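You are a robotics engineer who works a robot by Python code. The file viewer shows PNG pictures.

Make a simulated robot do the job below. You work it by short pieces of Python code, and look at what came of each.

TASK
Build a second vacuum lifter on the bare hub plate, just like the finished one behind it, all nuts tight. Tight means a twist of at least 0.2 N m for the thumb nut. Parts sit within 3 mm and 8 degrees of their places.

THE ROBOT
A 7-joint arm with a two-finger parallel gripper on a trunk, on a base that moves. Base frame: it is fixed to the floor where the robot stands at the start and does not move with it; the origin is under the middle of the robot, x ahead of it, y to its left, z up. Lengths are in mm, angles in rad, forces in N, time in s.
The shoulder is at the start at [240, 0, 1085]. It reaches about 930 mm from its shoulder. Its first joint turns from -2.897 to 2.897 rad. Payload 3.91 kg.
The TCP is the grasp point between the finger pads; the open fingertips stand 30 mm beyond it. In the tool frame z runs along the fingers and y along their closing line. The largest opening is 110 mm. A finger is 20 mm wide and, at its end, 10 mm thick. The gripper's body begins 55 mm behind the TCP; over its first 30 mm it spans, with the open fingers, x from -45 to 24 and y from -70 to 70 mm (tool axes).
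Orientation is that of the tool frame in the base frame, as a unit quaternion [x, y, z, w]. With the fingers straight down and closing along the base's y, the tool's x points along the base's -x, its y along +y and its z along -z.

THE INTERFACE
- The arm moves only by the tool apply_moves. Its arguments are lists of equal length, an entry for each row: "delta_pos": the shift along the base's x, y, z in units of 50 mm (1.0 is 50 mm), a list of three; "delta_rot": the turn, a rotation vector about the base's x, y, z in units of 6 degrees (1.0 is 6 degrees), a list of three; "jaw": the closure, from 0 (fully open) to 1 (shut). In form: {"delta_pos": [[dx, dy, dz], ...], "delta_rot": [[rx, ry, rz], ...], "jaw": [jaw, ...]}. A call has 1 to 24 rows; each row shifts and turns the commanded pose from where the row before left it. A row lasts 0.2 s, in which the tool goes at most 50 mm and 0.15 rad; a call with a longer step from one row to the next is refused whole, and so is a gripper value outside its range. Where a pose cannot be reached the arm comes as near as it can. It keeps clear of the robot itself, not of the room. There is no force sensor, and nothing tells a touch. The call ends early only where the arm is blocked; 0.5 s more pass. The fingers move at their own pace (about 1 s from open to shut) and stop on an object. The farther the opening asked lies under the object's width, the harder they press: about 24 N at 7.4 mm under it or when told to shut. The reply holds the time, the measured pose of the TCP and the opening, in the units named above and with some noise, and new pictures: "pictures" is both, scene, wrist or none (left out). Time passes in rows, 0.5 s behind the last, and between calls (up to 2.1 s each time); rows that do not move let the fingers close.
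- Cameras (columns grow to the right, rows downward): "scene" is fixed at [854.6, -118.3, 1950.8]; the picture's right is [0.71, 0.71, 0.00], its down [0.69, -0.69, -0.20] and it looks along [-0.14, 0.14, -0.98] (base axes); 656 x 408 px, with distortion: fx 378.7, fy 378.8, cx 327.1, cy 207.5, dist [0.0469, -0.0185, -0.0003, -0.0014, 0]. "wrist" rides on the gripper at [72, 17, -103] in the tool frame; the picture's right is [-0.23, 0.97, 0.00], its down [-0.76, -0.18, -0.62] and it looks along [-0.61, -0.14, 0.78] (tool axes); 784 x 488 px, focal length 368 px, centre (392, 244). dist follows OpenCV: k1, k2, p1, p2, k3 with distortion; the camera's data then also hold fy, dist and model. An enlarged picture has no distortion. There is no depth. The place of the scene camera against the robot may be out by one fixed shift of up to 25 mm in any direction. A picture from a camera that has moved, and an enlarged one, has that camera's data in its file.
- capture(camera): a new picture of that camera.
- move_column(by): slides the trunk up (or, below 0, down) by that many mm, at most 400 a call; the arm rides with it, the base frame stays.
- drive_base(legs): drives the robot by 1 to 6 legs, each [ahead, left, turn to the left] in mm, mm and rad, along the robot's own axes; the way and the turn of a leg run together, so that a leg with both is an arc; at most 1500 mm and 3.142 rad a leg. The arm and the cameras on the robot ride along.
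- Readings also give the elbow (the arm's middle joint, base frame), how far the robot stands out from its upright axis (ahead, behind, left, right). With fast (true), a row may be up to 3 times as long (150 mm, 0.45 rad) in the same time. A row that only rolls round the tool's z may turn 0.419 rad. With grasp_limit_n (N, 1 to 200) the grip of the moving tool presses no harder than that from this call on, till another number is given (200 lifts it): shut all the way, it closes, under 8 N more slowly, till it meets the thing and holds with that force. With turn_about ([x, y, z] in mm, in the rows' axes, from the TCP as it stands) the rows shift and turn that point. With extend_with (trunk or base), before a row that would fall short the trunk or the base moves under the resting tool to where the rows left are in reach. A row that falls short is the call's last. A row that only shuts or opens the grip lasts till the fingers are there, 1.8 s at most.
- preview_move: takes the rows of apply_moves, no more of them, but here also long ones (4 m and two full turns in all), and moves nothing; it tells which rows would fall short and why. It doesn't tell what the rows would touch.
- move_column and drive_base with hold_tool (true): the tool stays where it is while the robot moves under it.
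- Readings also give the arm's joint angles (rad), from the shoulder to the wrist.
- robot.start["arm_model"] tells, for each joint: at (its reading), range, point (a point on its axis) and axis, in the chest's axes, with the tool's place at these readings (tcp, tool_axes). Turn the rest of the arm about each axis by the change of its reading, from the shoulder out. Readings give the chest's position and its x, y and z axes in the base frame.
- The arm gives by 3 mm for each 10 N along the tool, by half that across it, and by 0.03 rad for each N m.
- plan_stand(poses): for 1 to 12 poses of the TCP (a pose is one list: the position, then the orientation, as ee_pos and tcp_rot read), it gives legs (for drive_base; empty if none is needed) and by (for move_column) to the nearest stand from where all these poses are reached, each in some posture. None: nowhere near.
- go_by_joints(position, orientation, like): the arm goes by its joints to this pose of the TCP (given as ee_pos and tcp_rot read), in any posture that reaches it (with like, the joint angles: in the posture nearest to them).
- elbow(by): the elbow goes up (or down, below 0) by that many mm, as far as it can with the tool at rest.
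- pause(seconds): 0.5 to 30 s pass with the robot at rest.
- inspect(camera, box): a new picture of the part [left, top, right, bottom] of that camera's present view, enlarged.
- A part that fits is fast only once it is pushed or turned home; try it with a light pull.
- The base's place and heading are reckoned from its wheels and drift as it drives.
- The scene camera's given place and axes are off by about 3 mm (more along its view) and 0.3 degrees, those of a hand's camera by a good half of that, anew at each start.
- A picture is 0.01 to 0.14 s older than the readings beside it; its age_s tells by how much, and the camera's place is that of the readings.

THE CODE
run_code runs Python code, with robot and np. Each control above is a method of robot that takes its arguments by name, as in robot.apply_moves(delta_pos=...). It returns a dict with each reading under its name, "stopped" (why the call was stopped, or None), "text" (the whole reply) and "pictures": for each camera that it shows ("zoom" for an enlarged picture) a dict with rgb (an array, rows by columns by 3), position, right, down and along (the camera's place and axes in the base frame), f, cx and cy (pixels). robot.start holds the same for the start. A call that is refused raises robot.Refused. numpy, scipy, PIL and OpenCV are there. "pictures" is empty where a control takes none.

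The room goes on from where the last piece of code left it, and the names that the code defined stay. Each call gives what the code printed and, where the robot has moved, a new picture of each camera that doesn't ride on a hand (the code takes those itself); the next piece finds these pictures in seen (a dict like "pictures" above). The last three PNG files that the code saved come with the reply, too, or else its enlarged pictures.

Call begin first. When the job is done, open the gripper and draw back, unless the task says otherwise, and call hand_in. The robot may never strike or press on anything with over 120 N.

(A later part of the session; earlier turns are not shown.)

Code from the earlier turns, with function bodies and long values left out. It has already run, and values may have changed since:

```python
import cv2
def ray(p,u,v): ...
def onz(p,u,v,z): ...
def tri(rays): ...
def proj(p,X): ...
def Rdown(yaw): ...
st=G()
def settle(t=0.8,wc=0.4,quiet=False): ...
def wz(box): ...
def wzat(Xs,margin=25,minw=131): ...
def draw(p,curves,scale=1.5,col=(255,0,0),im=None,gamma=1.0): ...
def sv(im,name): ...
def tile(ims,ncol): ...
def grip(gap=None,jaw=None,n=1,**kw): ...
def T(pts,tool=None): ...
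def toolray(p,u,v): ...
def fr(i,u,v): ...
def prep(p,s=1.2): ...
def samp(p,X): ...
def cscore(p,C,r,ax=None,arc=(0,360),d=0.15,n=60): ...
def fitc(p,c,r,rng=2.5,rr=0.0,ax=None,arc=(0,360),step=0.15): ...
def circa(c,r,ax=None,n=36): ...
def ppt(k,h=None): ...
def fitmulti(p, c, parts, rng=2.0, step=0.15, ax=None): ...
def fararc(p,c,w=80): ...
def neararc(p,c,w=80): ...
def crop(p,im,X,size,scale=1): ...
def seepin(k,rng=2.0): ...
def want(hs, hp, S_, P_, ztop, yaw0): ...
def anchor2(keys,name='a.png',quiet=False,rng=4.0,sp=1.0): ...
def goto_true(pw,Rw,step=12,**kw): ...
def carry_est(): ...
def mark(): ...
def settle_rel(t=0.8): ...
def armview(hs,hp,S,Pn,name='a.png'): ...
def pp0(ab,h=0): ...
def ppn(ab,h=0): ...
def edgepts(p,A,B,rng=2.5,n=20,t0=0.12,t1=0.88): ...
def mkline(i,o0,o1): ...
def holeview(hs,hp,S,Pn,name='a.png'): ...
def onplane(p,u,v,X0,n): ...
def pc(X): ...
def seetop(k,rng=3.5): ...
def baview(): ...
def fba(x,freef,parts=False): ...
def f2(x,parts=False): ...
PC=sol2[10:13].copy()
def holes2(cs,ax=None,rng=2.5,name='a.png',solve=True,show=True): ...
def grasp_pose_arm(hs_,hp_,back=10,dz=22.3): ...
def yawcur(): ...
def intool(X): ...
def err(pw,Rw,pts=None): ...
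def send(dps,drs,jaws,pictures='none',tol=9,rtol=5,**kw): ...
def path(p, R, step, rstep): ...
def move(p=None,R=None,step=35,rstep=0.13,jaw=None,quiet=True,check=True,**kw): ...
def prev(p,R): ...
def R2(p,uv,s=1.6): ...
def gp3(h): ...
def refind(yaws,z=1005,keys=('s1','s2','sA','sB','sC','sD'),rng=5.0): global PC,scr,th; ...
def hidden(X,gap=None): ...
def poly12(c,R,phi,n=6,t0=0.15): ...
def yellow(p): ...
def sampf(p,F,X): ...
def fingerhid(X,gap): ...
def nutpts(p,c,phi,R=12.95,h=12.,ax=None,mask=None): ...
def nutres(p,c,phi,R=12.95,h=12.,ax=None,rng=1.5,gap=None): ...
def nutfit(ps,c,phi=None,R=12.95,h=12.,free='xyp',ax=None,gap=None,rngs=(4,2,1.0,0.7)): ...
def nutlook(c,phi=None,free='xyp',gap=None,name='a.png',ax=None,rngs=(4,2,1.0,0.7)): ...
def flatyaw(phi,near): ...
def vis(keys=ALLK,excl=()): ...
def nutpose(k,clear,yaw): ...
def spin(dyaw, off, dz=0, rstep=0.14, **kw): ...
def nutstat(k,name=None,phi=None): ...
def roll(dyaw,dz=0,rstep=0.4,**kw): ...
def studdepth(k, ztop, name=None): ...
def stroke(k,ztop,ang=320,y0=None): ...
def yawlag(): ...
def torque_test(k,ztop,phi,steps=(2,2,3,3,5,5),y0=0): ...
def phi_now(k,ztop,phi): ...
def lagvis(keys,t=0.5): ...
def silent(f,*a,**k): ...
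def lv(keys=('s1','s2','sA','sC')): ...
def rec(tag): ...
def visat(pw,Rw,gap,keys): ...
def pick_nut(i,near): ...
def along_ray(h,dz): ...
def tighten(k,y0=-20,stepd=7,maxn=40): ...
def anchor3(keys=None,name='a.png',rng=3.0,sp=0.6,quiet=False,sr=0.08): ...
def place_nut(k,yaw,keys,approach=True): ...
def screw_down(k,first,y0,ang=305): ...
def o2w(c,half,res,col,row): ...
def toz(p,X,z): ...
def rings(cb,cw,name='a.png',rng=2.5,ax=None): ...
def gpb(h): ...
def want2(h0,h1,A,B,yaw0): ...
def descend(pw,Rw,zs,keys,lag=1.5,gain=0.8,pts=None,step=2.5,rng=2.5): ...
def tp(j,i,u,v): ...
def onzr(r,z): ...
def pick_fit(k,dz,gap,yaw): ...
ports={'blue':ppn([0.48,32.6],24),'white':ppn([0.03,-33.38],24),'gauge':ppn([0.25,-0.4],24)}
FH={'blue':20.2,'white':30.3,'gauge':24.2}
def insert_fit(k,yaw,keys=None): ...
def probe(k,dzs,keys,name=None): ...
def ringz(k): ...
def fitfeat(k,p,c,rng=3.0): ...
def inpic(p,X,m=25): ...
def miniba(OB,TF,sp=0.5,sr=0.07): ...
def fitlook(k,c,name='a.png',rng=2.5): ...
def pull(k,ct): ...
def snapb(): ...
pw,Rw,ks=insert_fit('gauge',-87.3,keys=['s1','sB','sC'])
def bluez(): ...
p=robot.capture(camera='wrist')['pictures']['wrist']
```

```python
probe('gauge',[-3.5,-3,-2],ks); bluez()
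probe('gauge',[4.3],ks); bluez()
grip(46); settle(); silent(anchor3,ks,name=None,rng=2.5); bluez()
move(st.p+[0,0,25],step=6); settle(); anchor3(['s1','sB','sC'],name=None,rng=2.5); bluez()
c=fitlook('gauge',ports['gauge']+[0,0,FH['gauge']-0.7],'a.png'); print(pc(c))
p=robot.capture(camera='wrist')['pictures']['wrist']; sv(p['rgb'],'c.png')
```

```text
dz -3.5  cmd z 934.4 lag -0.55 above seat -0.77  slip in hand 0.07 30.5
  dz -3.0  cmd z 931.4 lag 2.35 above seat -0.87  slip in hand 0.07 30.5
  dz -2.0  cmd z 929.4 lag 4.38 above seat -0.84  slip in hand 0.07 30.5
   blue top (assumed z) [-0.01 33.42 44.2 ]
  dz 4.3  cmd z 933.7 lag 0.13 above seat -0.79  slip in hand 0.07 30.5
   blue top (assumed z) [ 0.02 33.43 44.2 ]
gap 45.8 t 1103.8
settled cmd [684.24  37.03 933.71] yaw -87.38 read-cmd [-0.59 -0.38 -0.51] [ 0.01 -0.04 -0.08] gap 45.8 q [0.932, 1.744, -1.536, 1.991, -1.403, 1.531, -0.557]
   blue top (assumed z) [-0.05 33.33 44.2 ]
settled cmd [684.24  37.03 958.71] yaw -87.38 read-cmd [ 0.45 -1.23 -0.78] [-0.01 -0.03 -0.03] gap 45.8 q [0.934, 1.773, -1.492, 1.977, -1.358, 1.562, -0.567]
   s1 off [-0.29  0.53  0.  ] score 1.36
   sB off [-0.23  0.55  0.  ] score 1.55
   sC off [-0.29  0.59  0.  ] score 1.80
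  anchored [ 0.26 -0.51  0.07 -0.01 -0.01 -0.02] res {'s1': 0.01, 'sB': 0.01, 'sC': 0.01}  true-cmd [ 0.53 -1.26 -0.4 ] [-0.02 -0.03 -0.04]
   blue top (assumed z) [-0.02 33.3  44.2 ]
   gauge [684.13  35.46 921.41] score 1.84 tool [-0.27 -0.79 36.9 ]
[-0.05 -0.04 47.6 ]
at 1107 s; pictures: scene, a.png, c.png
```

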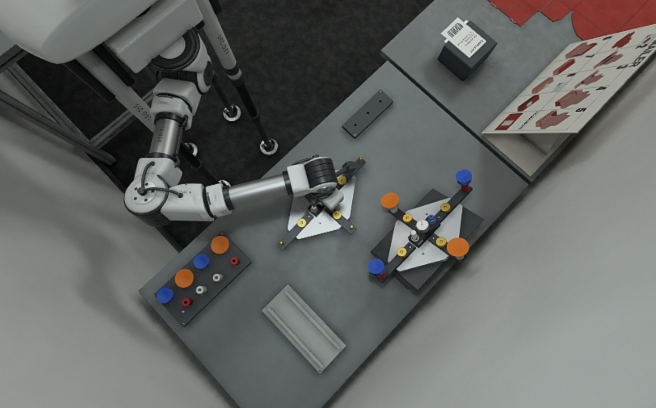

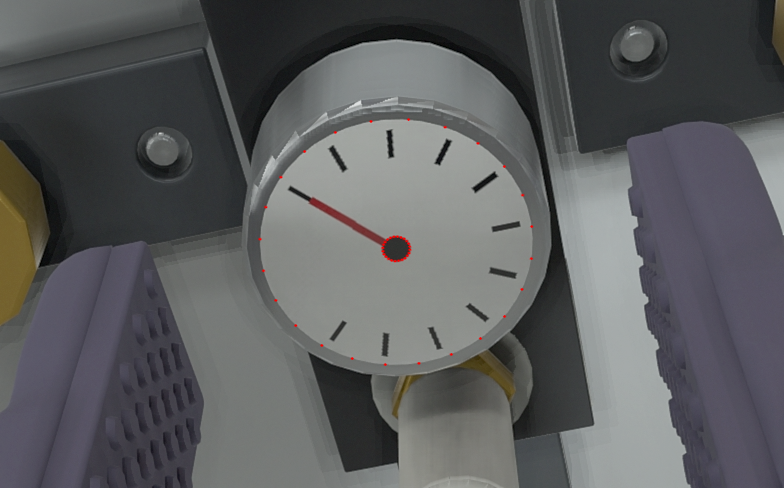

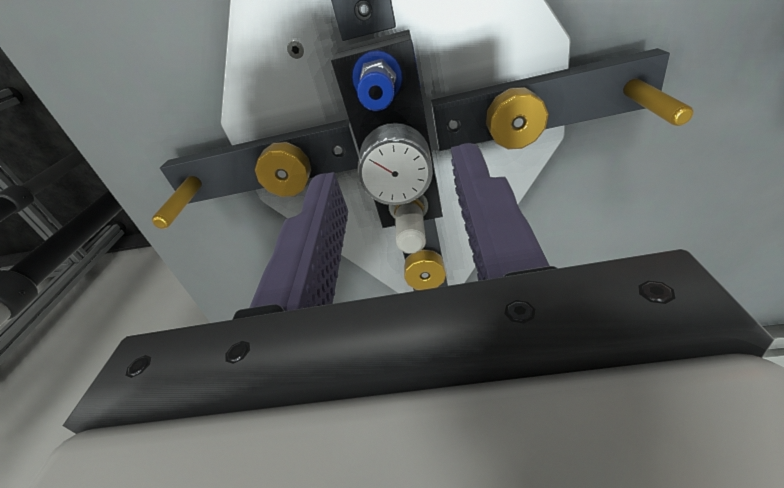

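```python
peg0={'A':(0,166),'D':(0,-166),'C':(114,0),'B':(-114,0)}
pv={k:[] for k in peg0}
ims=[]
for k in 'BC':
    p=wzat(np.array([ppn(peg0[k],8),ppn(peg0[k],50)]),margin=18); pv[k].append(p)
    sv(draw(p,[circa(ppn(peg0[k],8),4,n=16),circa(ppn(peg0[k],49),4,n=16)],1.0,gamma=0.7),{'B':'a','C':'b'}[k]+'.png')
```

```text
at 1107 s; pictures: a.png, b.png
```

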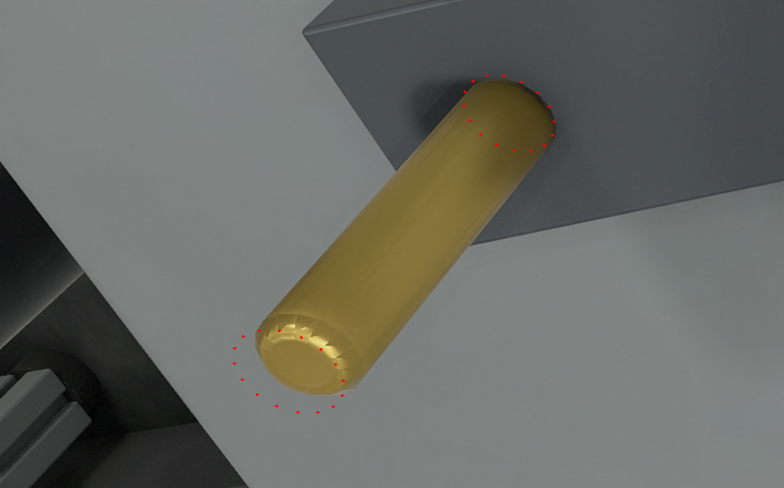

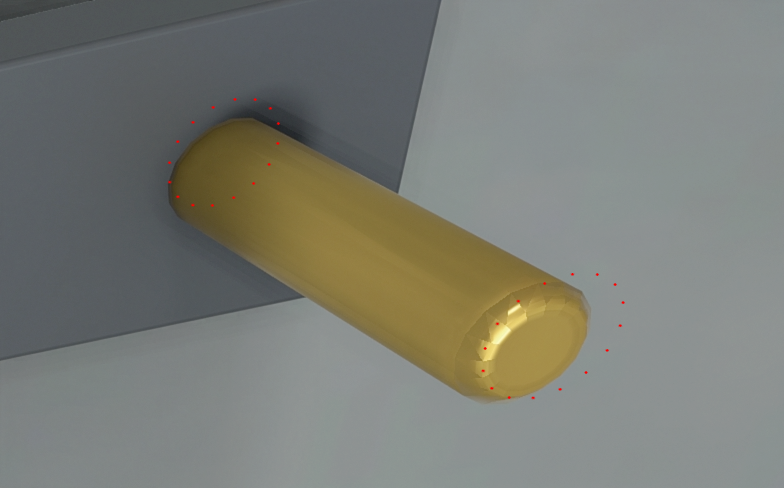

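```python
def pegshot(keys):
    for k in keys:
        X=np.array([ppn(peg0[k],8),ppn(peg0[k],48)]); uv=np.array([proj(st.w,x) for x in X])
        if uv.min()<15 or uv[:,0].max()>770 or hidden(X[0]) or hidden(X[1]): print('peg',k,'not seen'); continue
        pv[k].append(wzat(X,margin=18)); print('peg',k,'ok')
move([st.p[0],st.p[1],990],step=15)
move(ppn([0,120],116),-87.4,step=25); settle(); k_=vis(); print(k_); anchor3(k_,name=None,rng=2.5); pegshot('ABCD')
move(ppn([0,120],116),2.6,step=25); settle(); k_=vis(); print(k_); anchor3(k_,name=None,rng=2.5); pegshot('ABCD')
sv(st.w['rgb'],'a.png')
move(ppn([-30,90],116),2.6,step=25); settle(); k_=vis(); print(k_); anchor3(k_,name=None,rng=2.5); pegshot('ABCD')
move(ppn([-75,-40],116),2.6,step=25); settle(); k_=vis(); print(k_); anchor3(k_,name=None,rng=2.5); pegshot('ABCD')
sv(st.w['rgb'],'b.png')
move(ppn([20,-110],116),2.6,step=25); settle(); k_=vis(); print(k_); anchor3(k_,name=None,rng=2.5); pegshot('ABCD')
sv(st.w['rgb'],'c.png')
```

```text
settled cmd [678.69 155.38 989.81] yaw -87.40 read-cmd [ 1.5  -0.81 -0.55] [-0.02 -0.25 -0.03] gap 45.8 q [0.642, 1.827, -1.47, 1.887, -1.299, 1.585, -0.358]
['s1', 'sA']
   s1 off [-0.68 -0.05  0.  ] score 1.31
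   sA off [-0.62 -0.1   0.  ] score 1.82
  anchored [ 0.57  0.06 -0.09 -0.01 -0.02  0.03] res {'s1': 0.01, 'sA': 0.02}  true-cmd [ 1.47 -0.43 -0.42] [-0.03 -0.17  0.02]
peg A ok
peg B not seen
peg C not seen
peg D not seen
settled cmd [678.69 155.38 989.81] yaw 2.60 read-cmd [-0.44 -0.89 -0.25] [ 0.06 -0.11  0.01] gap 45.8 q [0.627, 1.712, -1.388, 1.888, -1.379, 1.696, -1.902]
['s1', 's2', 'sA', 'sB', 'sC', 'sD']
   s1 off [-0.7  -0.38  0.  ] score 1.50
   s2 off [-0.69 -0.6   0.  ] score 0.71
   sA off [-0.58 -0.3   0.  ] score 1.54
   sB off [-0.7  -0.44  0.  ] score 1.47
   sC off [-0.54 -0.49  0.  ] score 1.57
   sD off [-0.63 -0.74  0.  ] score 1.68
  anchored [ 0.57  0.16 -0.2   0.06 -0.05  0.05] res {'s1': 0.02, 's2': 0.05, 'sA': 0.02, 'sB': 0.04, 'sC': 0.03, 'sD': 0.04}  true-cmd [ 0.3  -0.37 -0.35] [ 0.09 -0.12  0.06]
peg A ok
peg B not seen
peg C not seen
peg D not seen
settled cmd [650.09 124.04 989.81] yaw 2.60 read-cmd [ 0.29 -0.47 -1.48] [ 0.02 -0.12  0.05] gap 45.8 q [0.74, 1.703, -1.36, 2.021, -1.36, 1.7, -1.881]
['s1', 's2', 'sA', 'sB', 'sD']
   s1 off [ 0.8  -0.14  0.  ] score 1.74
   s2 off [ 0.9 -0.2  0. ] score 1.01
   sA off [ 0.88 -0.02  0.  ] score 1.86
   sB off [ 0.8  -0.25  0.  ] score 1.81
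   sD off [ 0.99 -0.57  0.  ] score 1.63
  anchored [-0.7  -0.01 -0.45  0.01 -0.03 -0.01] res {'s1': 0.02, 's2': 0.07, 'sA': 0.01, 'sB': 0.01, 'sD': 0.13}  true-cmd [-0.52 -0.29 -1.33] [ 0.02 -0.11  0.02]
peg A ok
peg B not seen
peg C not seen
peg D ok
settled cmd [611.07  -7.88 989.81] yaw 2.60 read-cmd [-0.24 -1.66 -1.09] [ 0.01 -0.07  0.06] gap 45.8 q [1.147, 1.689, -1.314, 2.201, -1.323, 1.703, -2.103]
['s1', 's2', 'sA', 'sD']
   s1 off [-0.23 -0.07  0.  ] score 1.55
   s2 off [-0.08 -0.38  0.  ] score 1.25
   sA off [-0.11  0.06  0.  ] score 1.61
   sD off [-0.   -0.55  0.  ] score 1.68
  anchored [ 0.5   0.31 -0.73  0.01 -0.04  0.  ] res {'s1': 0.02, 's2': 0.02, 'sA': 0.02, 'sD': 0.06}  true-cmd [ 0.36 -0.69 -1.38] [ 0.02 -0.08  0.04]
peg A not seen
peg B ok
peg C not seen
peg D not seen
settled cmd [709.17 -73.47 989.81] yaw 2.60 read-cmd [-0.53 -1.45 -0.77] [ 0.09 -0.05  0.  ] gap 45.8 q [1.096, 1.681, -1.372, 1.85, -1.408, 1.73, -2.41]
['s2', 'sC', 'sD']
   s2 off [ 0.13 -0.24  0.  ] score 1.68
   sC off [ 0.12 -0.29  0.  ] score 1.70
   sD off [ 0.08 -0.2   0.  ] score 1.52
  anchored [-0.09  0.2   0.1   0.01  0.01  0.03] res {'s2': 0.01, 'sC': 0.01, 'sD': 0.02}  true-cmd [-0.41 -0.67 -0.36] [ 0.06 -0.02  0.03]
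peg A not seen
peg B not seen
peg C ok
peg D ok
at 1120 s; pictures: scene, a.png, b.png, c.png
```

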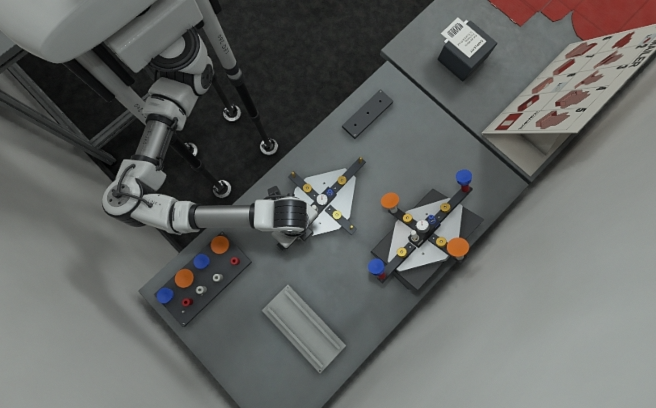

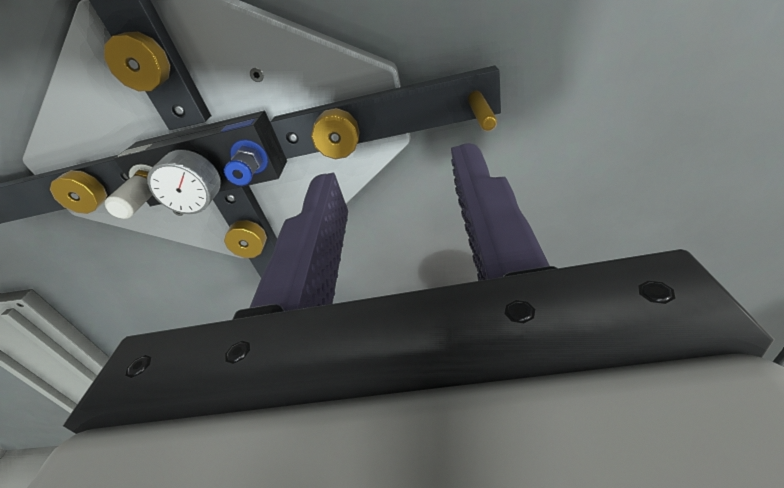

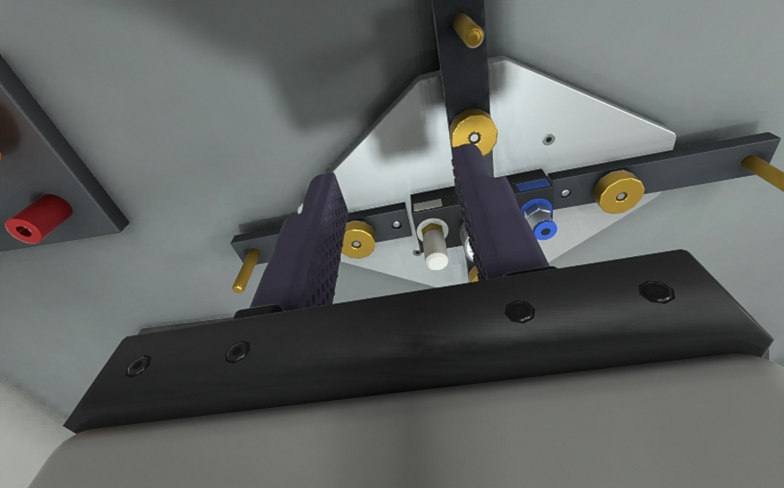

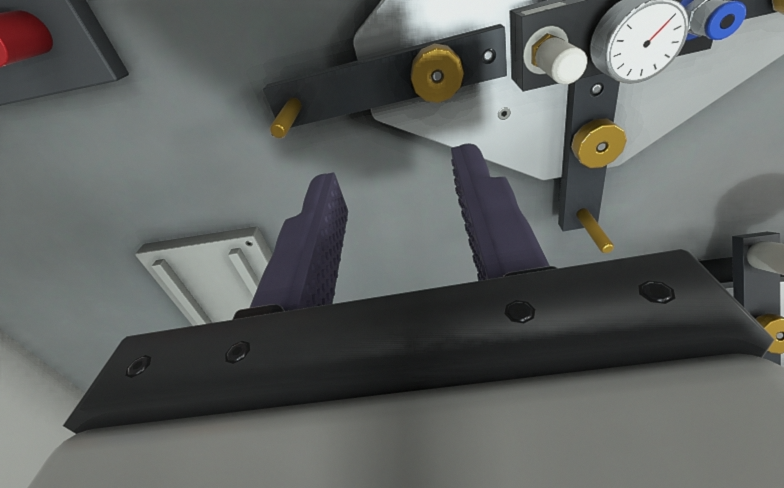

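```python
def silscore(p,C,r,z0,z1,d=0.15,n=20):
    # C: (N,3) axis points (z ignored); silhouettes of a vertical cylinder between z0 and z1
    C=np.atleast_2d(C); o=p['position']; v=o[:2]-C[:,:2]; L=np.linalg.norm(v,axis=1); a0=np.arctan2(v[:,1],v[:,0]); da=np.arccos(r/L)
    zs=np.linspace(z0,z1,n); out=0
    for s in (1,-1):
        U=np.stack([np.cos(a0+s*da),np.sin(a0+s*da),0*a0],-1)
        B=np.repeat(C[:,None,:],n,1).copy(); B[:,:,2]=zs
        g=samp(p,B+(r+d)*U[:,None,:])-samp(p,B+(r-d)*U[:,None,:])
        out=out+np.sqrt(np.linalg.norm(g,axis=-1)+0.02).mean(1)
    return out/2
def silpts(p,c,r,z0,z1,n=8):
    o=p['position']; v=o[:2]-c[:2]; L=np.linalg.norm(v); a0=np.arctan2(v[1],v[0]); da=np.arccos(r/L)
    return np.array([[c[0]+r*np.cos(a0+s*da),c[1]+r*np.sin(a0+s*da),z] for s in (1,-1) for z in np.linspace(z0,z1,n)])
ZA=PC[2]+8
def pegsc(p,C,r=4.0,ztop=40,zb=0,d=0.15):
    C=np.atleast_2d(C).copy(); C[:,2]=ZA+zb
    return silscore(p,C,r,ZA+zb+1,ZA+ztop-4,d)*2+cscore(p,C,r,None,neararc(p,C[0],80),d=d,n=30)
pegs={}; ims=[]
for k in 'ABCD':
    c=ppn(peg0[k],8); g=np.arange(-3,3.01,0.15); D=np.stack(np.meshgrid(g,g,[0.]),-1).reshape(-1,3)
    for p in pv[k]:
        s=pegsc(p,c+D); print('  ',k,pc(c+D[s.argmax()]),s.max())
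    best=None
    for r in (3.8,3.9,4.0,4.1):
        s=sum(pegsc(p,c+D,r) for p in pv[k])
        if best is None or s.max()>best[0]: best=(s.max(),r,c+D[s.argmax()])
    c1=best[2]; 
    hs=np.arange(34,44,0.1); sh=sum(cscore(p,c1+np.outer(hs,[0,0,1]),2.6,None,(0,360),d=0.12) for p in pv[k])
    h=hs[sh.argmax()]; pegs[k]=c1; print(k,'r',best[1],pc(c1),'top',h)
    for p in pv[k][:3]:
        im=draw(p,[circa(c1,4,n=16),circa(c1+[0,0,h],2.6,n=16),silpts(p,c1,4,ZA,ZA+h-1.5)],1.0,gamma=0.7); ims.append(cv2.resize(im,None,fx=0.55,fy=0.55,interpolation=cv2.INTER_AREA))
sv(tile(ims,3),'a.png')
```

```text
A [  0.22 164.34   8.  ] 6.209725
   A [  1.16 165.05   8.  ] 4.4874973
   A [  1.46 165.18   8.  ] 4.508184
A r 4.0 [  0.39 164.63   8.  ] top 41.60000000000011
   B [-114.17   -0.44    8.  ] 4.8105264
   B [-112.32    0.67    8.  ] 6.262852
B r 4.0 [-112.32    0.67    8.  ] top 41.70000000000011
   C [114.08  -1.51   8.  ] 4.9573154
   C [114.61   0.12   8.  ] 4.5207233
C r 3.9 [113.07  -0.71   8.  ] top 41.2000000000001
   D [   1.73 -167.58    8.  ] 4.4911485
   D [   1.23 -165.46    8.  ] 4.806373
D r 4.0 [   0.66 -164.68    8.  ] top 40.40000000000009
at 1120 s; pictures: a.png
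```

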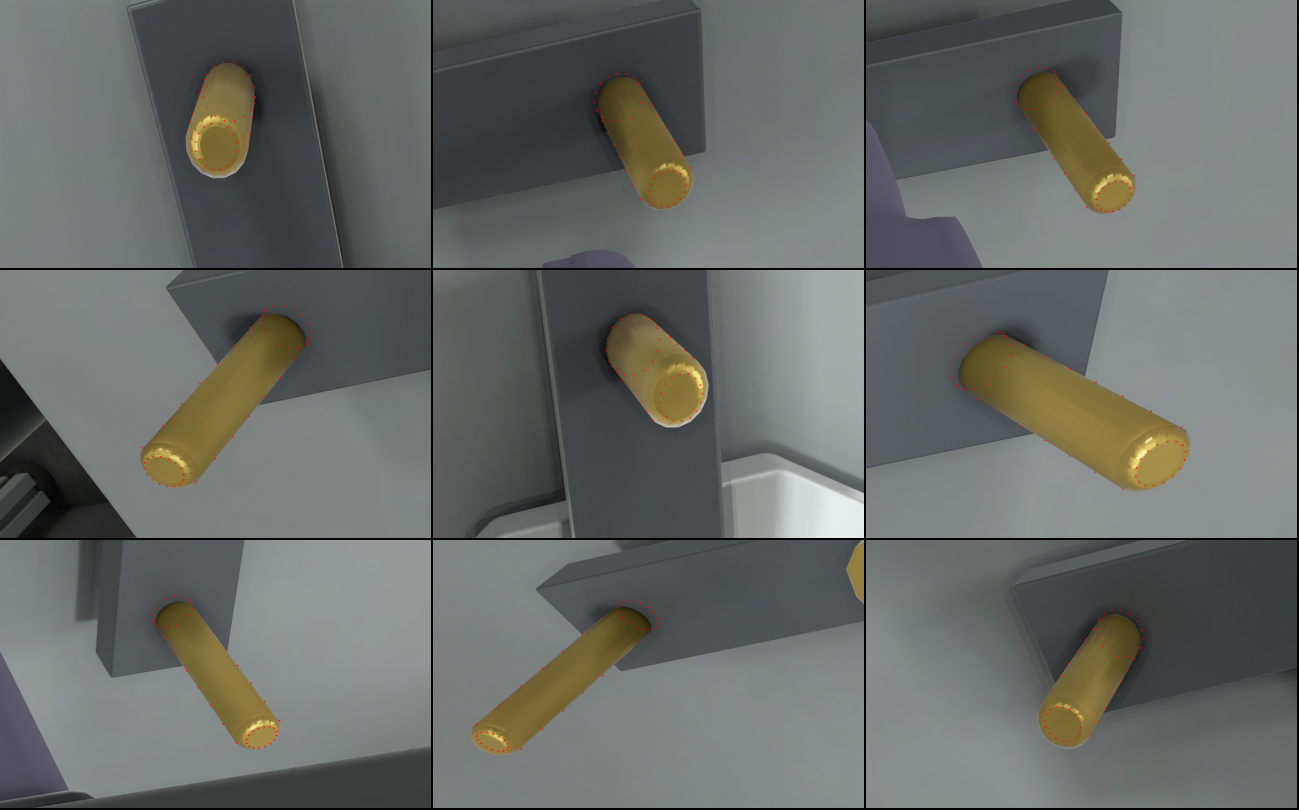

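```python
pegs={}; ims=[]; pegtop={}
for k in 'ABCD':
    c=ppn(peg0[k],8); g=np.arange(-3,3.01,0.1); D=np.stack(np.meshgrid(g,g,[0.]),-1).reshape(-1,3)
    best=None
    for r in (3.5,3.6,3.7,3.8,3.9,4.0):
        s=sum(silscore(p,c+D,r,ZA+4,ZA+37) for p in pv[k])
        if best is None or s.max()>best[0]: best=(s.max(),r,c+D[s.argmax()])
    c1=best[2]; r=best[1]
    zb=np.arange(-2,5,0.1); sb=sum(cscore(p,c1+np.outer(zb,[0,0,1]),r,None,neararc(p,c1,70),d=0.12) for p in pv[k])
    hs=np.arange(34,46,0.1); sh=sum(cscore(p,c1+np.outer(hs,[0,0,1]),2.3,None,(0,360),d=0.12) for p in pv[k])
    h=hs[sh.argmax()]; pegs[k]=c1; pegtop[k]=h; b=zb[sb.argmax()]; print(k,'r',best[1],pc(c1),'base',b,'top',h,best[0]/len(pv[k]))
    for p in pv[k][:3]:
        im=draw(p,[circa(c1+[0,0,b],r,n=16),circa(c1+[0,0,h],2.3,n=16),silpts(p,c1,r,ZA+b,ZA+h-1.5)],1.0,gamma=0.7); ims.append(cv2.resize(im,None,fx=0.6,fy=0.6,interpolation=cv2.INTER_AREA))
sv(tile(ims,3),'a.png')
```

```text
A r 4.0 [  0.44 164.68   8.  ] base 2.100000000000003 top 39.40000000000008 1.8706608
B r 4.0 [-112.68    0.44    8.  ] base 2.0000000000000036 top 40.8000000000001 2.017687
C r 3.9 [113.16  -0.76   8.  ] base 1.7000000000000033 top 40.700000000000095 1.6786997
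D r 4.0 [   0.57 -164.52    8.  ] base 2.400000000000004 top 40.10000000000009 1.6680226
at 1120 s; pictures: a.png
```

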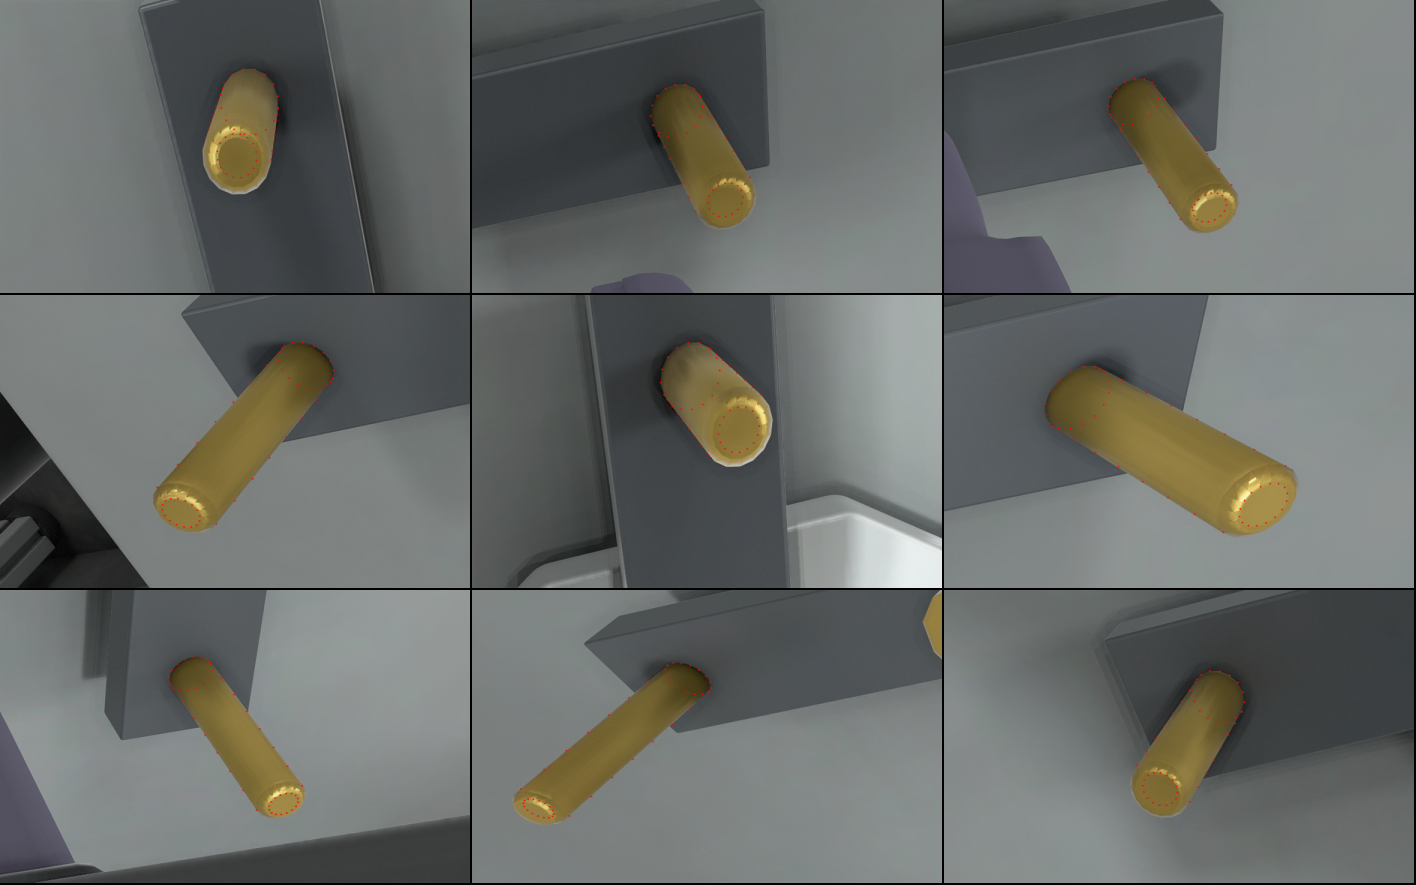

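```python
ZA=PC[2]+10
for k in pegs: pegs[k][2]=ZA
tv=[]
move([660,-290,1010],-10,step=25); settle(); tv.append(st.w)
p=wz([130,0,654,326]); tv.append(p); sv(p['rgb'],'a.png')
move([660,-410,1010],-10,step=25); settle(); tv.append(st.w)
p=wz([130,0,654,326]); tv.append(p); sv(p['rgb'],'b.png'); sv(st.w['rgb'],'c.png')
```

```text
settled cmd [ 660. -290. 1010.] yaw -10.00 read-cmd [ 0.03  1.57 -0.15] [0.13 0.16 0.03] gap 45.8 q [1.461, 1.728, -1.377, 1.688, -1.388, 1.745, -2.71]
would fall short: row 2 (row 2: joint 7 at its end (1 is at the shoulder); short by 9.0 mm and 0.017 rad; another posture of the arm reaches the last pose; with extend_with the robot looks for a place from which the rows are in reach)
Traceback (most recent call last):
  File "code136", line 6, in <module>
    move([660,-410,1010],-10,step=25); settle(); tv.append(st.w)
    ~~~~^^^^^^^^^^^^^^^^^^^^^^^^^^^^^
  File "code61", line 34, in move
    if 'every row' not in t: print(t); raise RuntimeError('not reachable')
                                       ^^^^^^^^^^^^^^^^^^^^^^^^^^^^^^^^^^^
RuntimeError: not reachable
at 1123 s; pictures: scene, a.png
```

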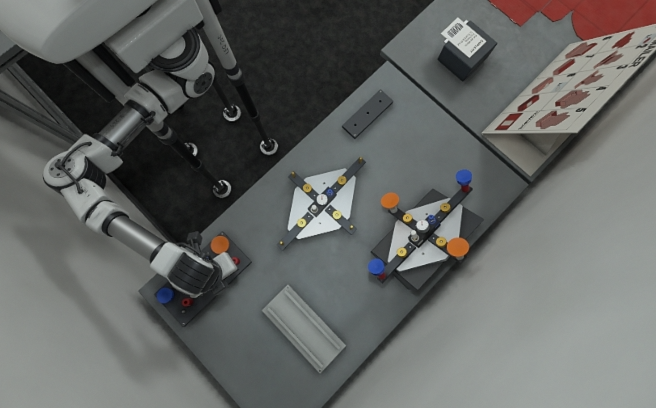

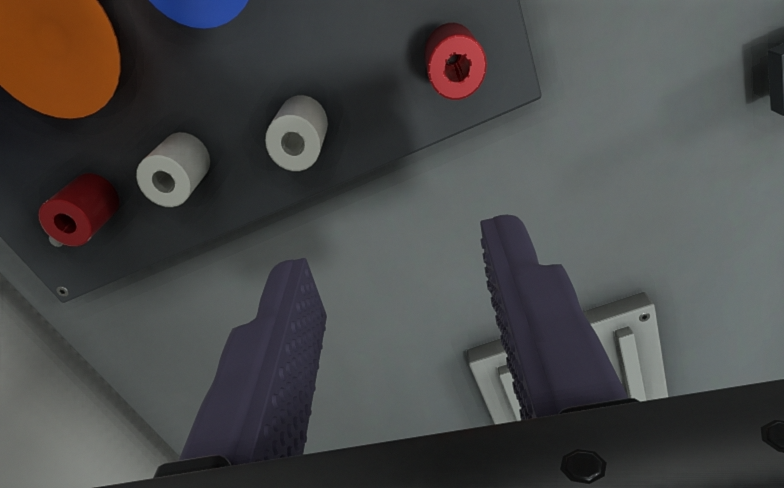

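```python
move([620,-330,1010],-90,step=25); settle(); tv.append(st.w); p=wz([130,0,654,326]); tv.append(p); sv(p['rgb'],'a.png')
move([620,-290,1010],-180,step=25); settle(); tv.append(st.w); p=wz([130,0,654,326]); tv.append(p); sv(p['rgb'],'b.png')
move([620,-400,1010],-180,step=25); settle(); tv.append(st.w); p=wz([130,0,654,326]); tv.append(p); sv(p['rgb'],'c.png')
```

```text
settled cmd [ 620. -330. 1010.] yaw -90.00 read-cmd [ 0.09 -0.45 -0.83] [ 0.09 -0.15  0.02] gap 45.8 q [1.602, 1.798, -1.433, 1.717, -1.323, 1.669, -1.429]
settled cmd [ 620. -290. 1010.] yaw -180.00 read-cmd [-0.75 -0.2  -1.31] [-0.18 -0.08  0.24] gap 45.8 q [1.606, 1.913, -1.501, 1.817, -1.223, 1.553, 0.216]
settled cmd [ 620. -400. 1010.] yaw -180.00 read-cmd [ 0.62  0.09 -0.93] [-0.13 -0.07  0.27] gap 45.8 q [1.595, 1.871, -1.552, 1.518, -1.274, 1.604, -0.075]
at 1133 s; pictures: scene, a.png, b.png, c.png
```

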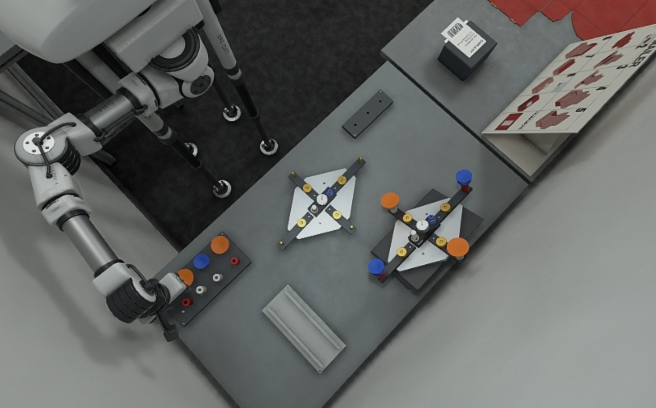

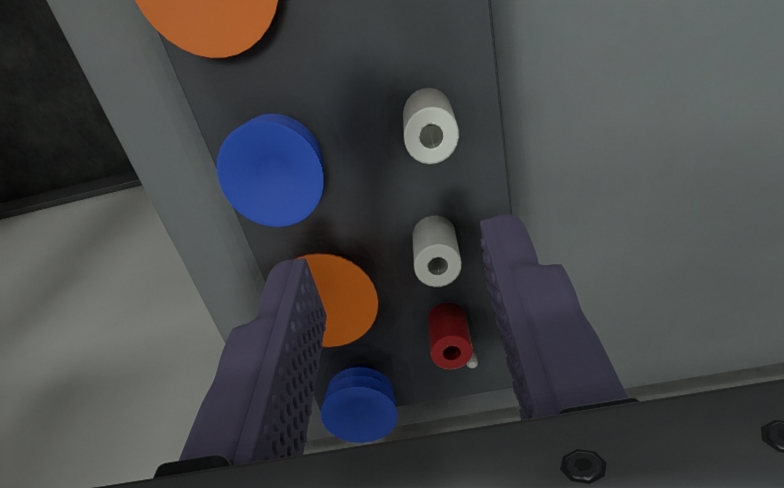

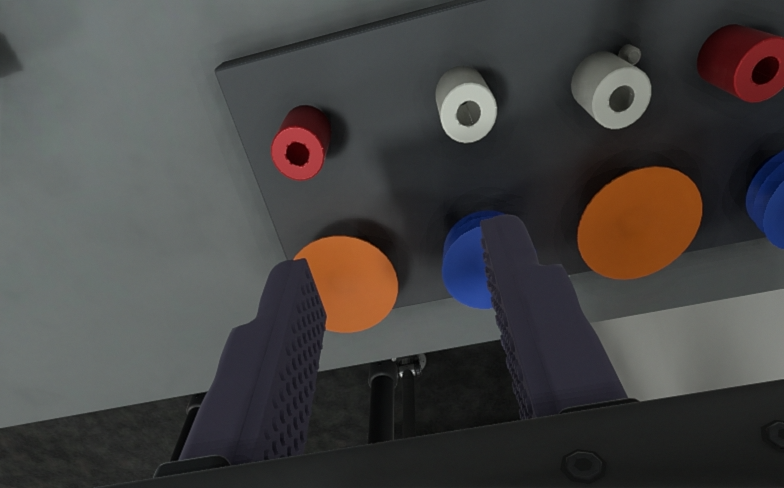

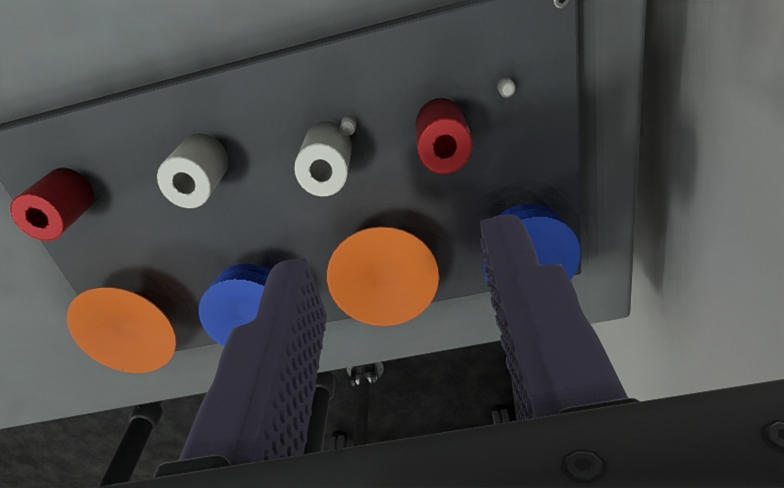

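```python
print(len(tv))
obs={'R1':[(1,457,68),(5,297,153),(7,37,217)],'W1':[(1,292,143),(3,431,136),(5,467,114),(7,184,182)],'W2':[(1,163,181),(3,437,265),(5,621,98),(7,320,170)],'R2':[(1,64,223),(3,451,352),(5,765,70),(7,444,146)],
'O1':[(5,343,284),(7,121,330)],'O2':[(5,640,222),(7,383,276)],'B1':[(3,270,174),(7,238,315)]}
TP={}
for k,o in obs.items():
    X,res=tri([ray(tv[i],u,v) for i,u,v in o]); TP[k]=X; print(k,X,res)
TP['B2']=onz(tv[3],359,413,TP['B1'][2]); print(TP['B2'])
print('pins',tri([ray(tv[5],629,53),ray(tv[7],348,125)]),tri([ray(tv[3],473,362),ray(tv[7],506,88)]))
ims=[]
for k in ['R1','W1','W2','R2']:
    i=7 if k in('W2','R2') else 5
    c,r,s=fitc(tv[i],TP[k],10.5,1.5,1.5); c2,r2,s2=fitc(tv[i],TP[k],4.4,1.5,0.9); print(k,c,r,s,c2,r2)
for k,i in [('O2',7),('O2',5),('B1',3)]:
    c,r,s=fitc(tv[i],TP[k],25 if k[0]=='O' else 20.5,2,2.1); print(k,c,r,s)
```

```text
8
R1 [ 635.27 -255.65  904.24] [1.18, 0.52, 0.72]
W1 [ 635.03 -319.49  904.18] [1.41, 0.23, 0.46, 0.79]
W2 [ 628.05 -372.29  904.33] [1.4, 0.52, 0.5, 0.84]
R2 [ 626.42 -419.66  904.58] [1.5, 0.65, 0.44, 0.83]
O1 [ 575.51 -255.61  899.55] [0.08, 0.08]
O2 [ 575.81 -383.53  898.31] [0.2, 0.2]
B1 [ 574.99 -317.53  908.43] [1.1, 1.1]
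[ 574.32 -444.28  908.43]
pins (array([ 635.99, -382.98,  879.22]), [0.3, 0.3]) (array([ 635.86, -446.32,  881.1 ]), [0.13, 0.13])
R1 [ 635.4  -255.23  904.24] 9.70182557988167 0.8676839470863342 [ 635.49 -255.4   904.24] 4.301828179654188
W1 [ 635.36 -319.46  904.18] 10.055304544340075 1.261995792388916 [ 635.42 -319.46  904.18] 4.255815600582706
W2 [ 628.35 -371.71  904.33] 9.964189252222967 1.1659343242645264 [ 628.39 -371.75  904.33] 4.211985761428009
R2 [ 626.65 -419.11  904.58] 9.898239731848749 0.8380798101425171 [ 626.85 -419.17  904.58] 4.232691448215304
O2 [ 574.18 -382.88  898.31] 24.939628976691587 0.9235160946846008
O2 [ 574.21 -382.86  898.31] 24.962834664037818 0.9392715692520142
B1 [ 573.54 -318.91  908.43] 19.88759319587071 0.7603418231010437
at 1133 s; pictures: none, as the robot has not moved
```

```python
SP={'R1':np.array([635.45,-255.3,904.2]),'W1':np.array([635.4,-319.46,904.2]),'W2':np.array([628.37,-371.73,904.2]),'R2':np.array([626.75,-419.15,904.2])}
def splook(c,name=None,rng=2.5,quiet=False):
    p=wzat(c,minw=140)
    parts=[(0,4.25,None,1),(-0.1,9.95,fararc(p,c,50),0.5),(-0.1,9.95,neararc(p,c,50),0.5)]
    c1,s=fitmulti(p,c,parts,rng)
    if not quiet: print('   spacer',c1,'score %.2f'%s,'tool',intool(c1))
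    st.nim=draw(p,[circa(c1+[0,0,q[0]],q[1],n=24) for q in parts[:2]]+[circa(c1+[0,0,-30],10,n=24)],1.0,gamma=0.7); st.np_=p
    if name: sv(st.nim,name)
    return c1
def pick_sp(k,yaw=-180,dz=12,gap=32):
    c=SP[k].copy()
    move([st.p[0],st.p[1],max(st.p[2],990)],step=20); grip(gap)
    move([c[0],c[1],990],yaw); move(c+[0,0,50],yaw,step=15); settle(); c=splook(c,rng=3.5)
    goto_true(c+[0,0,dz+22],Rdown(yaw),step=10); settle(); c=splook(c)
    assert np.linalg.norm(intool(c)[:2])<2.5
    e=c+[0,0,dz]-st.est[0]; e[:2]*=0.6; move(st.p+e,step=5); settle(); c=splook(c,'a.png')
    assert abs(st.dp[2])<2.6
    return c
c=pick_sp('R1'); sv(st.w['rgb'],'b.png')
```

```text
gap 31.9 t 1133.9
settled cmd [ 635.45 -255.3   954.2 ] yaw -180.00 read-cmd [-1.82 -0.98 -1.73] [-0.07  0.01 -0.12] gap 31.9 q [1.536, 1.861, -1.592, 1.887, -1.304, 1.463, 0.335]
   spacer [ 634.4  -255.03  904.2 ] score 1.20 tool [ 0.05 -0.9  48.96]
settled cmd [ 635.49 -254.44  939.24] yaw -179.93 read-cmd [ 0.48 -0.43 -1.39] [-0.14 -0.04  0.23] gap 31.9 q [1.529, 1.843, -1.618, 1.892, -1.328, 1.443, 0.335]
   spacer [ 634.64 -254.74  904.2 ] score 1.26 tool [-1.16  0.01 34.2 ]
settled cmd [ 634.81 -254.46  917.04] yaw -179.93 read-cmd [-0.4  -0.15 -0.61] [-0.16  0.    0.23] gap 31.9 q [1.524, 1.819, -1.655, 1.902, -1.363, 1.415, 0.347]
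   spacer [ 633.82 -255.74  904.2 ] score 1.39 tool [-0.75  1.17 12.47]
at 1141 s; pictures: scene, a.png, b.png
```

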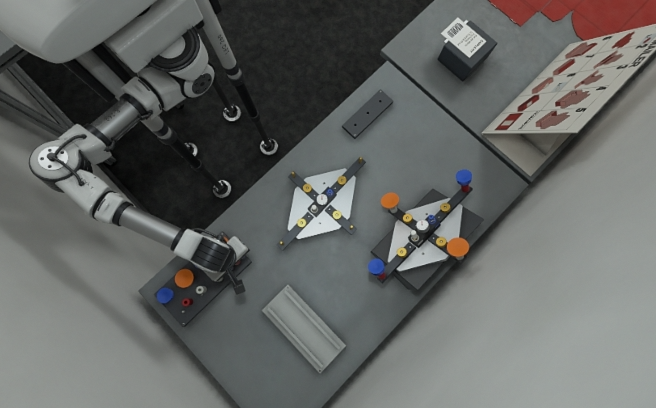

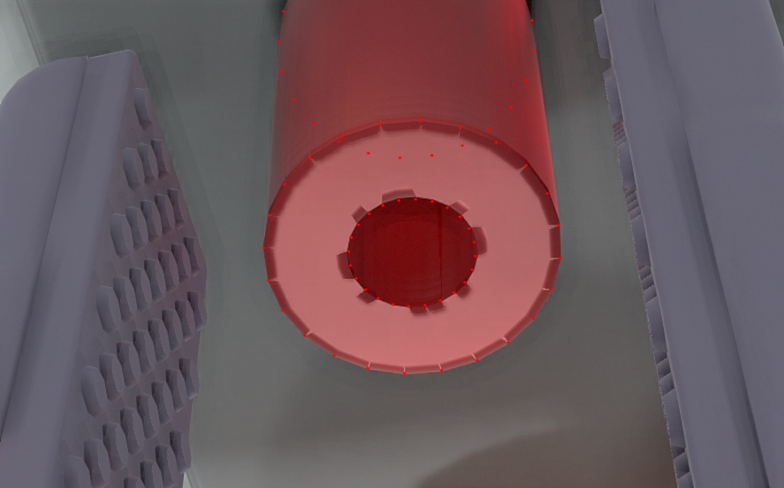

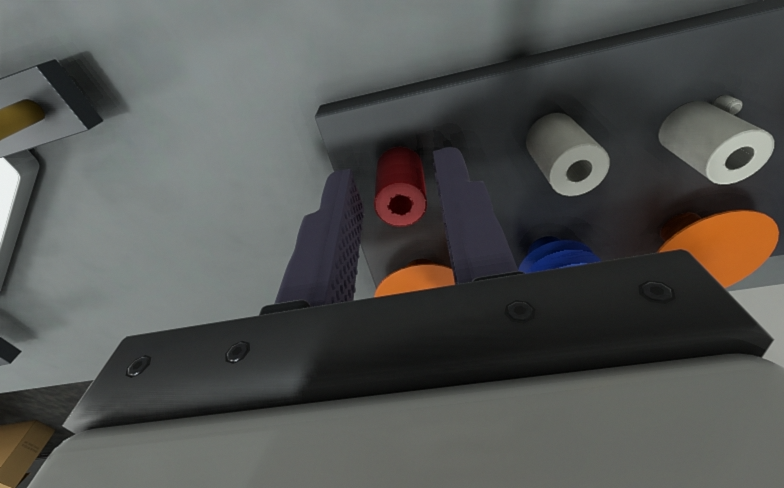

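```python
def center(look,c,tol=0.5,n=3):
    for i in range(n):
        t=intool(c); e=np.array([t[0],t[1]+0.2,0.])
        if abs(e[1])<tol and abs(e[0])<1.0: break
        d=st.R.apply(e)*0.8; d[2]=0; move(st.p+d,step=3); settle(0.6,quiet=True); c=look(c)
    return c
def lift_held(look,ct,ztop=990):
    grip(jaw=1.0); settle(0.6,quiet=True); ct=intool(look(T(ct)))
    for dz in (4,14):
        move(st.p+[0,0,dz],step=3); settle(0.5,quiet=True); look(T(ct))
    move([st.p[0],st.p[1],ztop],step=20); settle(); c=look(T(ct))
    p=wzat(T([ct,ct+[0,0,34]]),margin=40); st.hp=p
    return intool(c)
c=center(splook,c)
fh=lift_held(splook,intool(c))
sv(draw(st.hp,[circa(T(fh),4.25,n=24),circa(T(fh),10,n=24),circa(T(fh+[0,0,30]),10,n=36)],1.2,gamma=0.7),'c.png')
```

```text
spacer [ 634.64 -255.86  904.2 ] score 1.38 tool [ 0.05  0.51 12.32]
   spacer [ 634.6 -255.4  904.2] score 1.39 tool [ 0.27 -0.85 11.96]
   spacer [ 634.69 -255.19  904.2 ] score 1.41 tool [ 0.24 -0.85 12.02]
gap 19.2 t 1144.5
   spacer [ 634.72 -255.98  904.26] score 1.40 tool [ 0.3  -0.06 12.02]
   spacer [ 635.27 -256.3   907.93] score 1.39 tool [ 0.29 -0.07 12.02]
   spacer [ 634.85 -256.2   922.25] score 1.42 tool [ 0.31 -0.06 12.02]
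settled cmd [ 634.47 -255.61  990.  ] yaw -179.93 read-cmd [ 0.93  0.39 -0.72] [-0.17  0.04  0.22] gap 19.2 q [1.539, 1.904, -1.534, 1.859, -1.243, 1.511, 0.311]
   spacer [ 635.34 -255.34  977.55] score 1.73 tool [ 0.32 -0.05 12.02]
at 1150 s; pictures: scene, c.png
```

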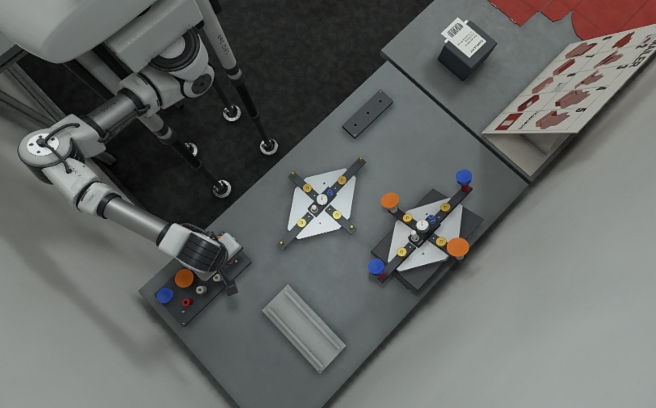

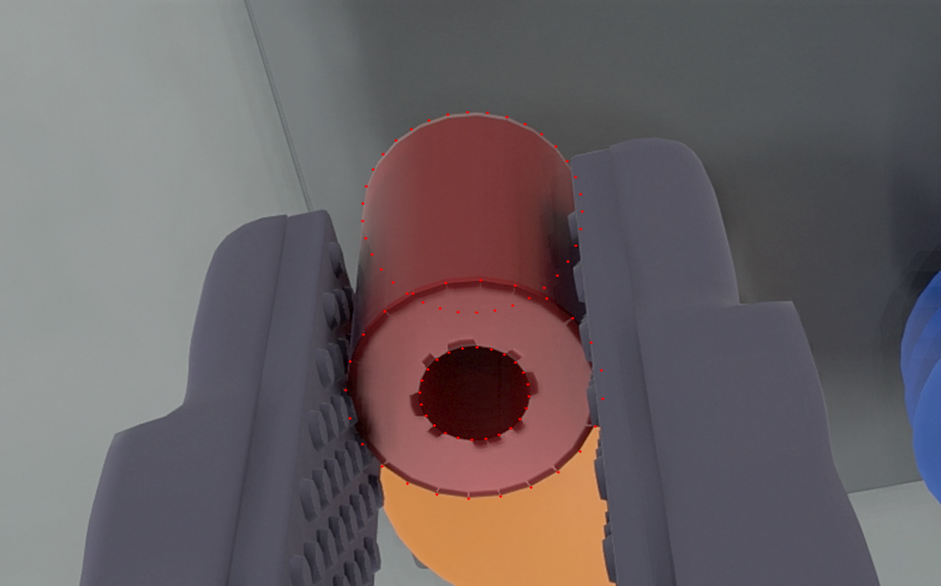

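```python
def peglook(k,zb=0,ztop=22,name=None,rng=2.4,quiet=False):
    c=pegs[k].copy(); p=wzat(np.array([c,c+[0,0,ztop+8]]),margin=14)
    g=np.arange(-rng,rng+1e-6,0.12); D=np.stack(np.meshgrid(g,g,[0.]),-1).reshape(-1,3)
    C=c+D; Cb=C+[0,0,zb]
    s=silscore(p,C,3.97,ZA+zb+1,ZA+ztop)*1.0+cscore(p,Cb,3.97,None,neararc(p,c,75),d=0.13,n=30)
    c1=C[s.argmax()]
    st.pim=draw(p,[circa(c1+[0,0,zb],4,n=16),silpts(p,c1,4,ZA+zb,ZA+ztop)],1.0,gamma=0.7)
    if name: sv(st.pim,name)
    if not quiet: print('   peg',k,'seen - stored',c1-c,'score %.2f'%s.max())
    return c1
def over_peg(k,yaw,ft,zoff=25):
    # ft: tool-frame point of the held part's bottom centre
    Rw=Rdown(yaw); pw=pegs[k]+[0,0,39]-Rw.apply(ft)
    move([pw[0],pw[1],max(st.p[2],990)],yaw,step=30); 
    move(pw+[0,0,zoff],yaw,step=12); settle(); ks=vis(); print(ks)
    anchor3(ks,name='b.png',rng=2.5); peglook(k,name='a.png'); sv(st.w['rgb'],'c.png')
    return pw,Rw,ks
fb=fh+[0,0,30]
pw,Rw,ks=over_peg('A',-177.4,fb,zoff=15)
```

```text
settled cmd [676.77 199.97 979.83] yaw -177.40 read-cmd [-0.56 -0.97 -0.55] [ 0.35 -0.15  0.05] gap 19.2 q [0.532, 1.901, -1.564, 1.848, -1.251, 1.482, 1.257]
['s1', 'sA', 'sB']
   s1 off [-0.11 -1.07  0.  ] score 1.52
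   sA off [ 0.  -0.9  0. ] score 1.95
   sB off [-0.23 -1.23  0.  ] score 1.66
  anchored [-0.17  0.67 -0.4   0.06 -0.01 -0.  ] res {'s1': 0.02, 'sA': 0.03, 'sB': 0.02}  true-cmd [-0.51  0.09 -0.73] [ 0.27 -0.1   0.03]
   peg A seen - stored [0. 0. 0.] score 2.51
at 1155 s; pictures: scene, b.png, a.png, c.png
```

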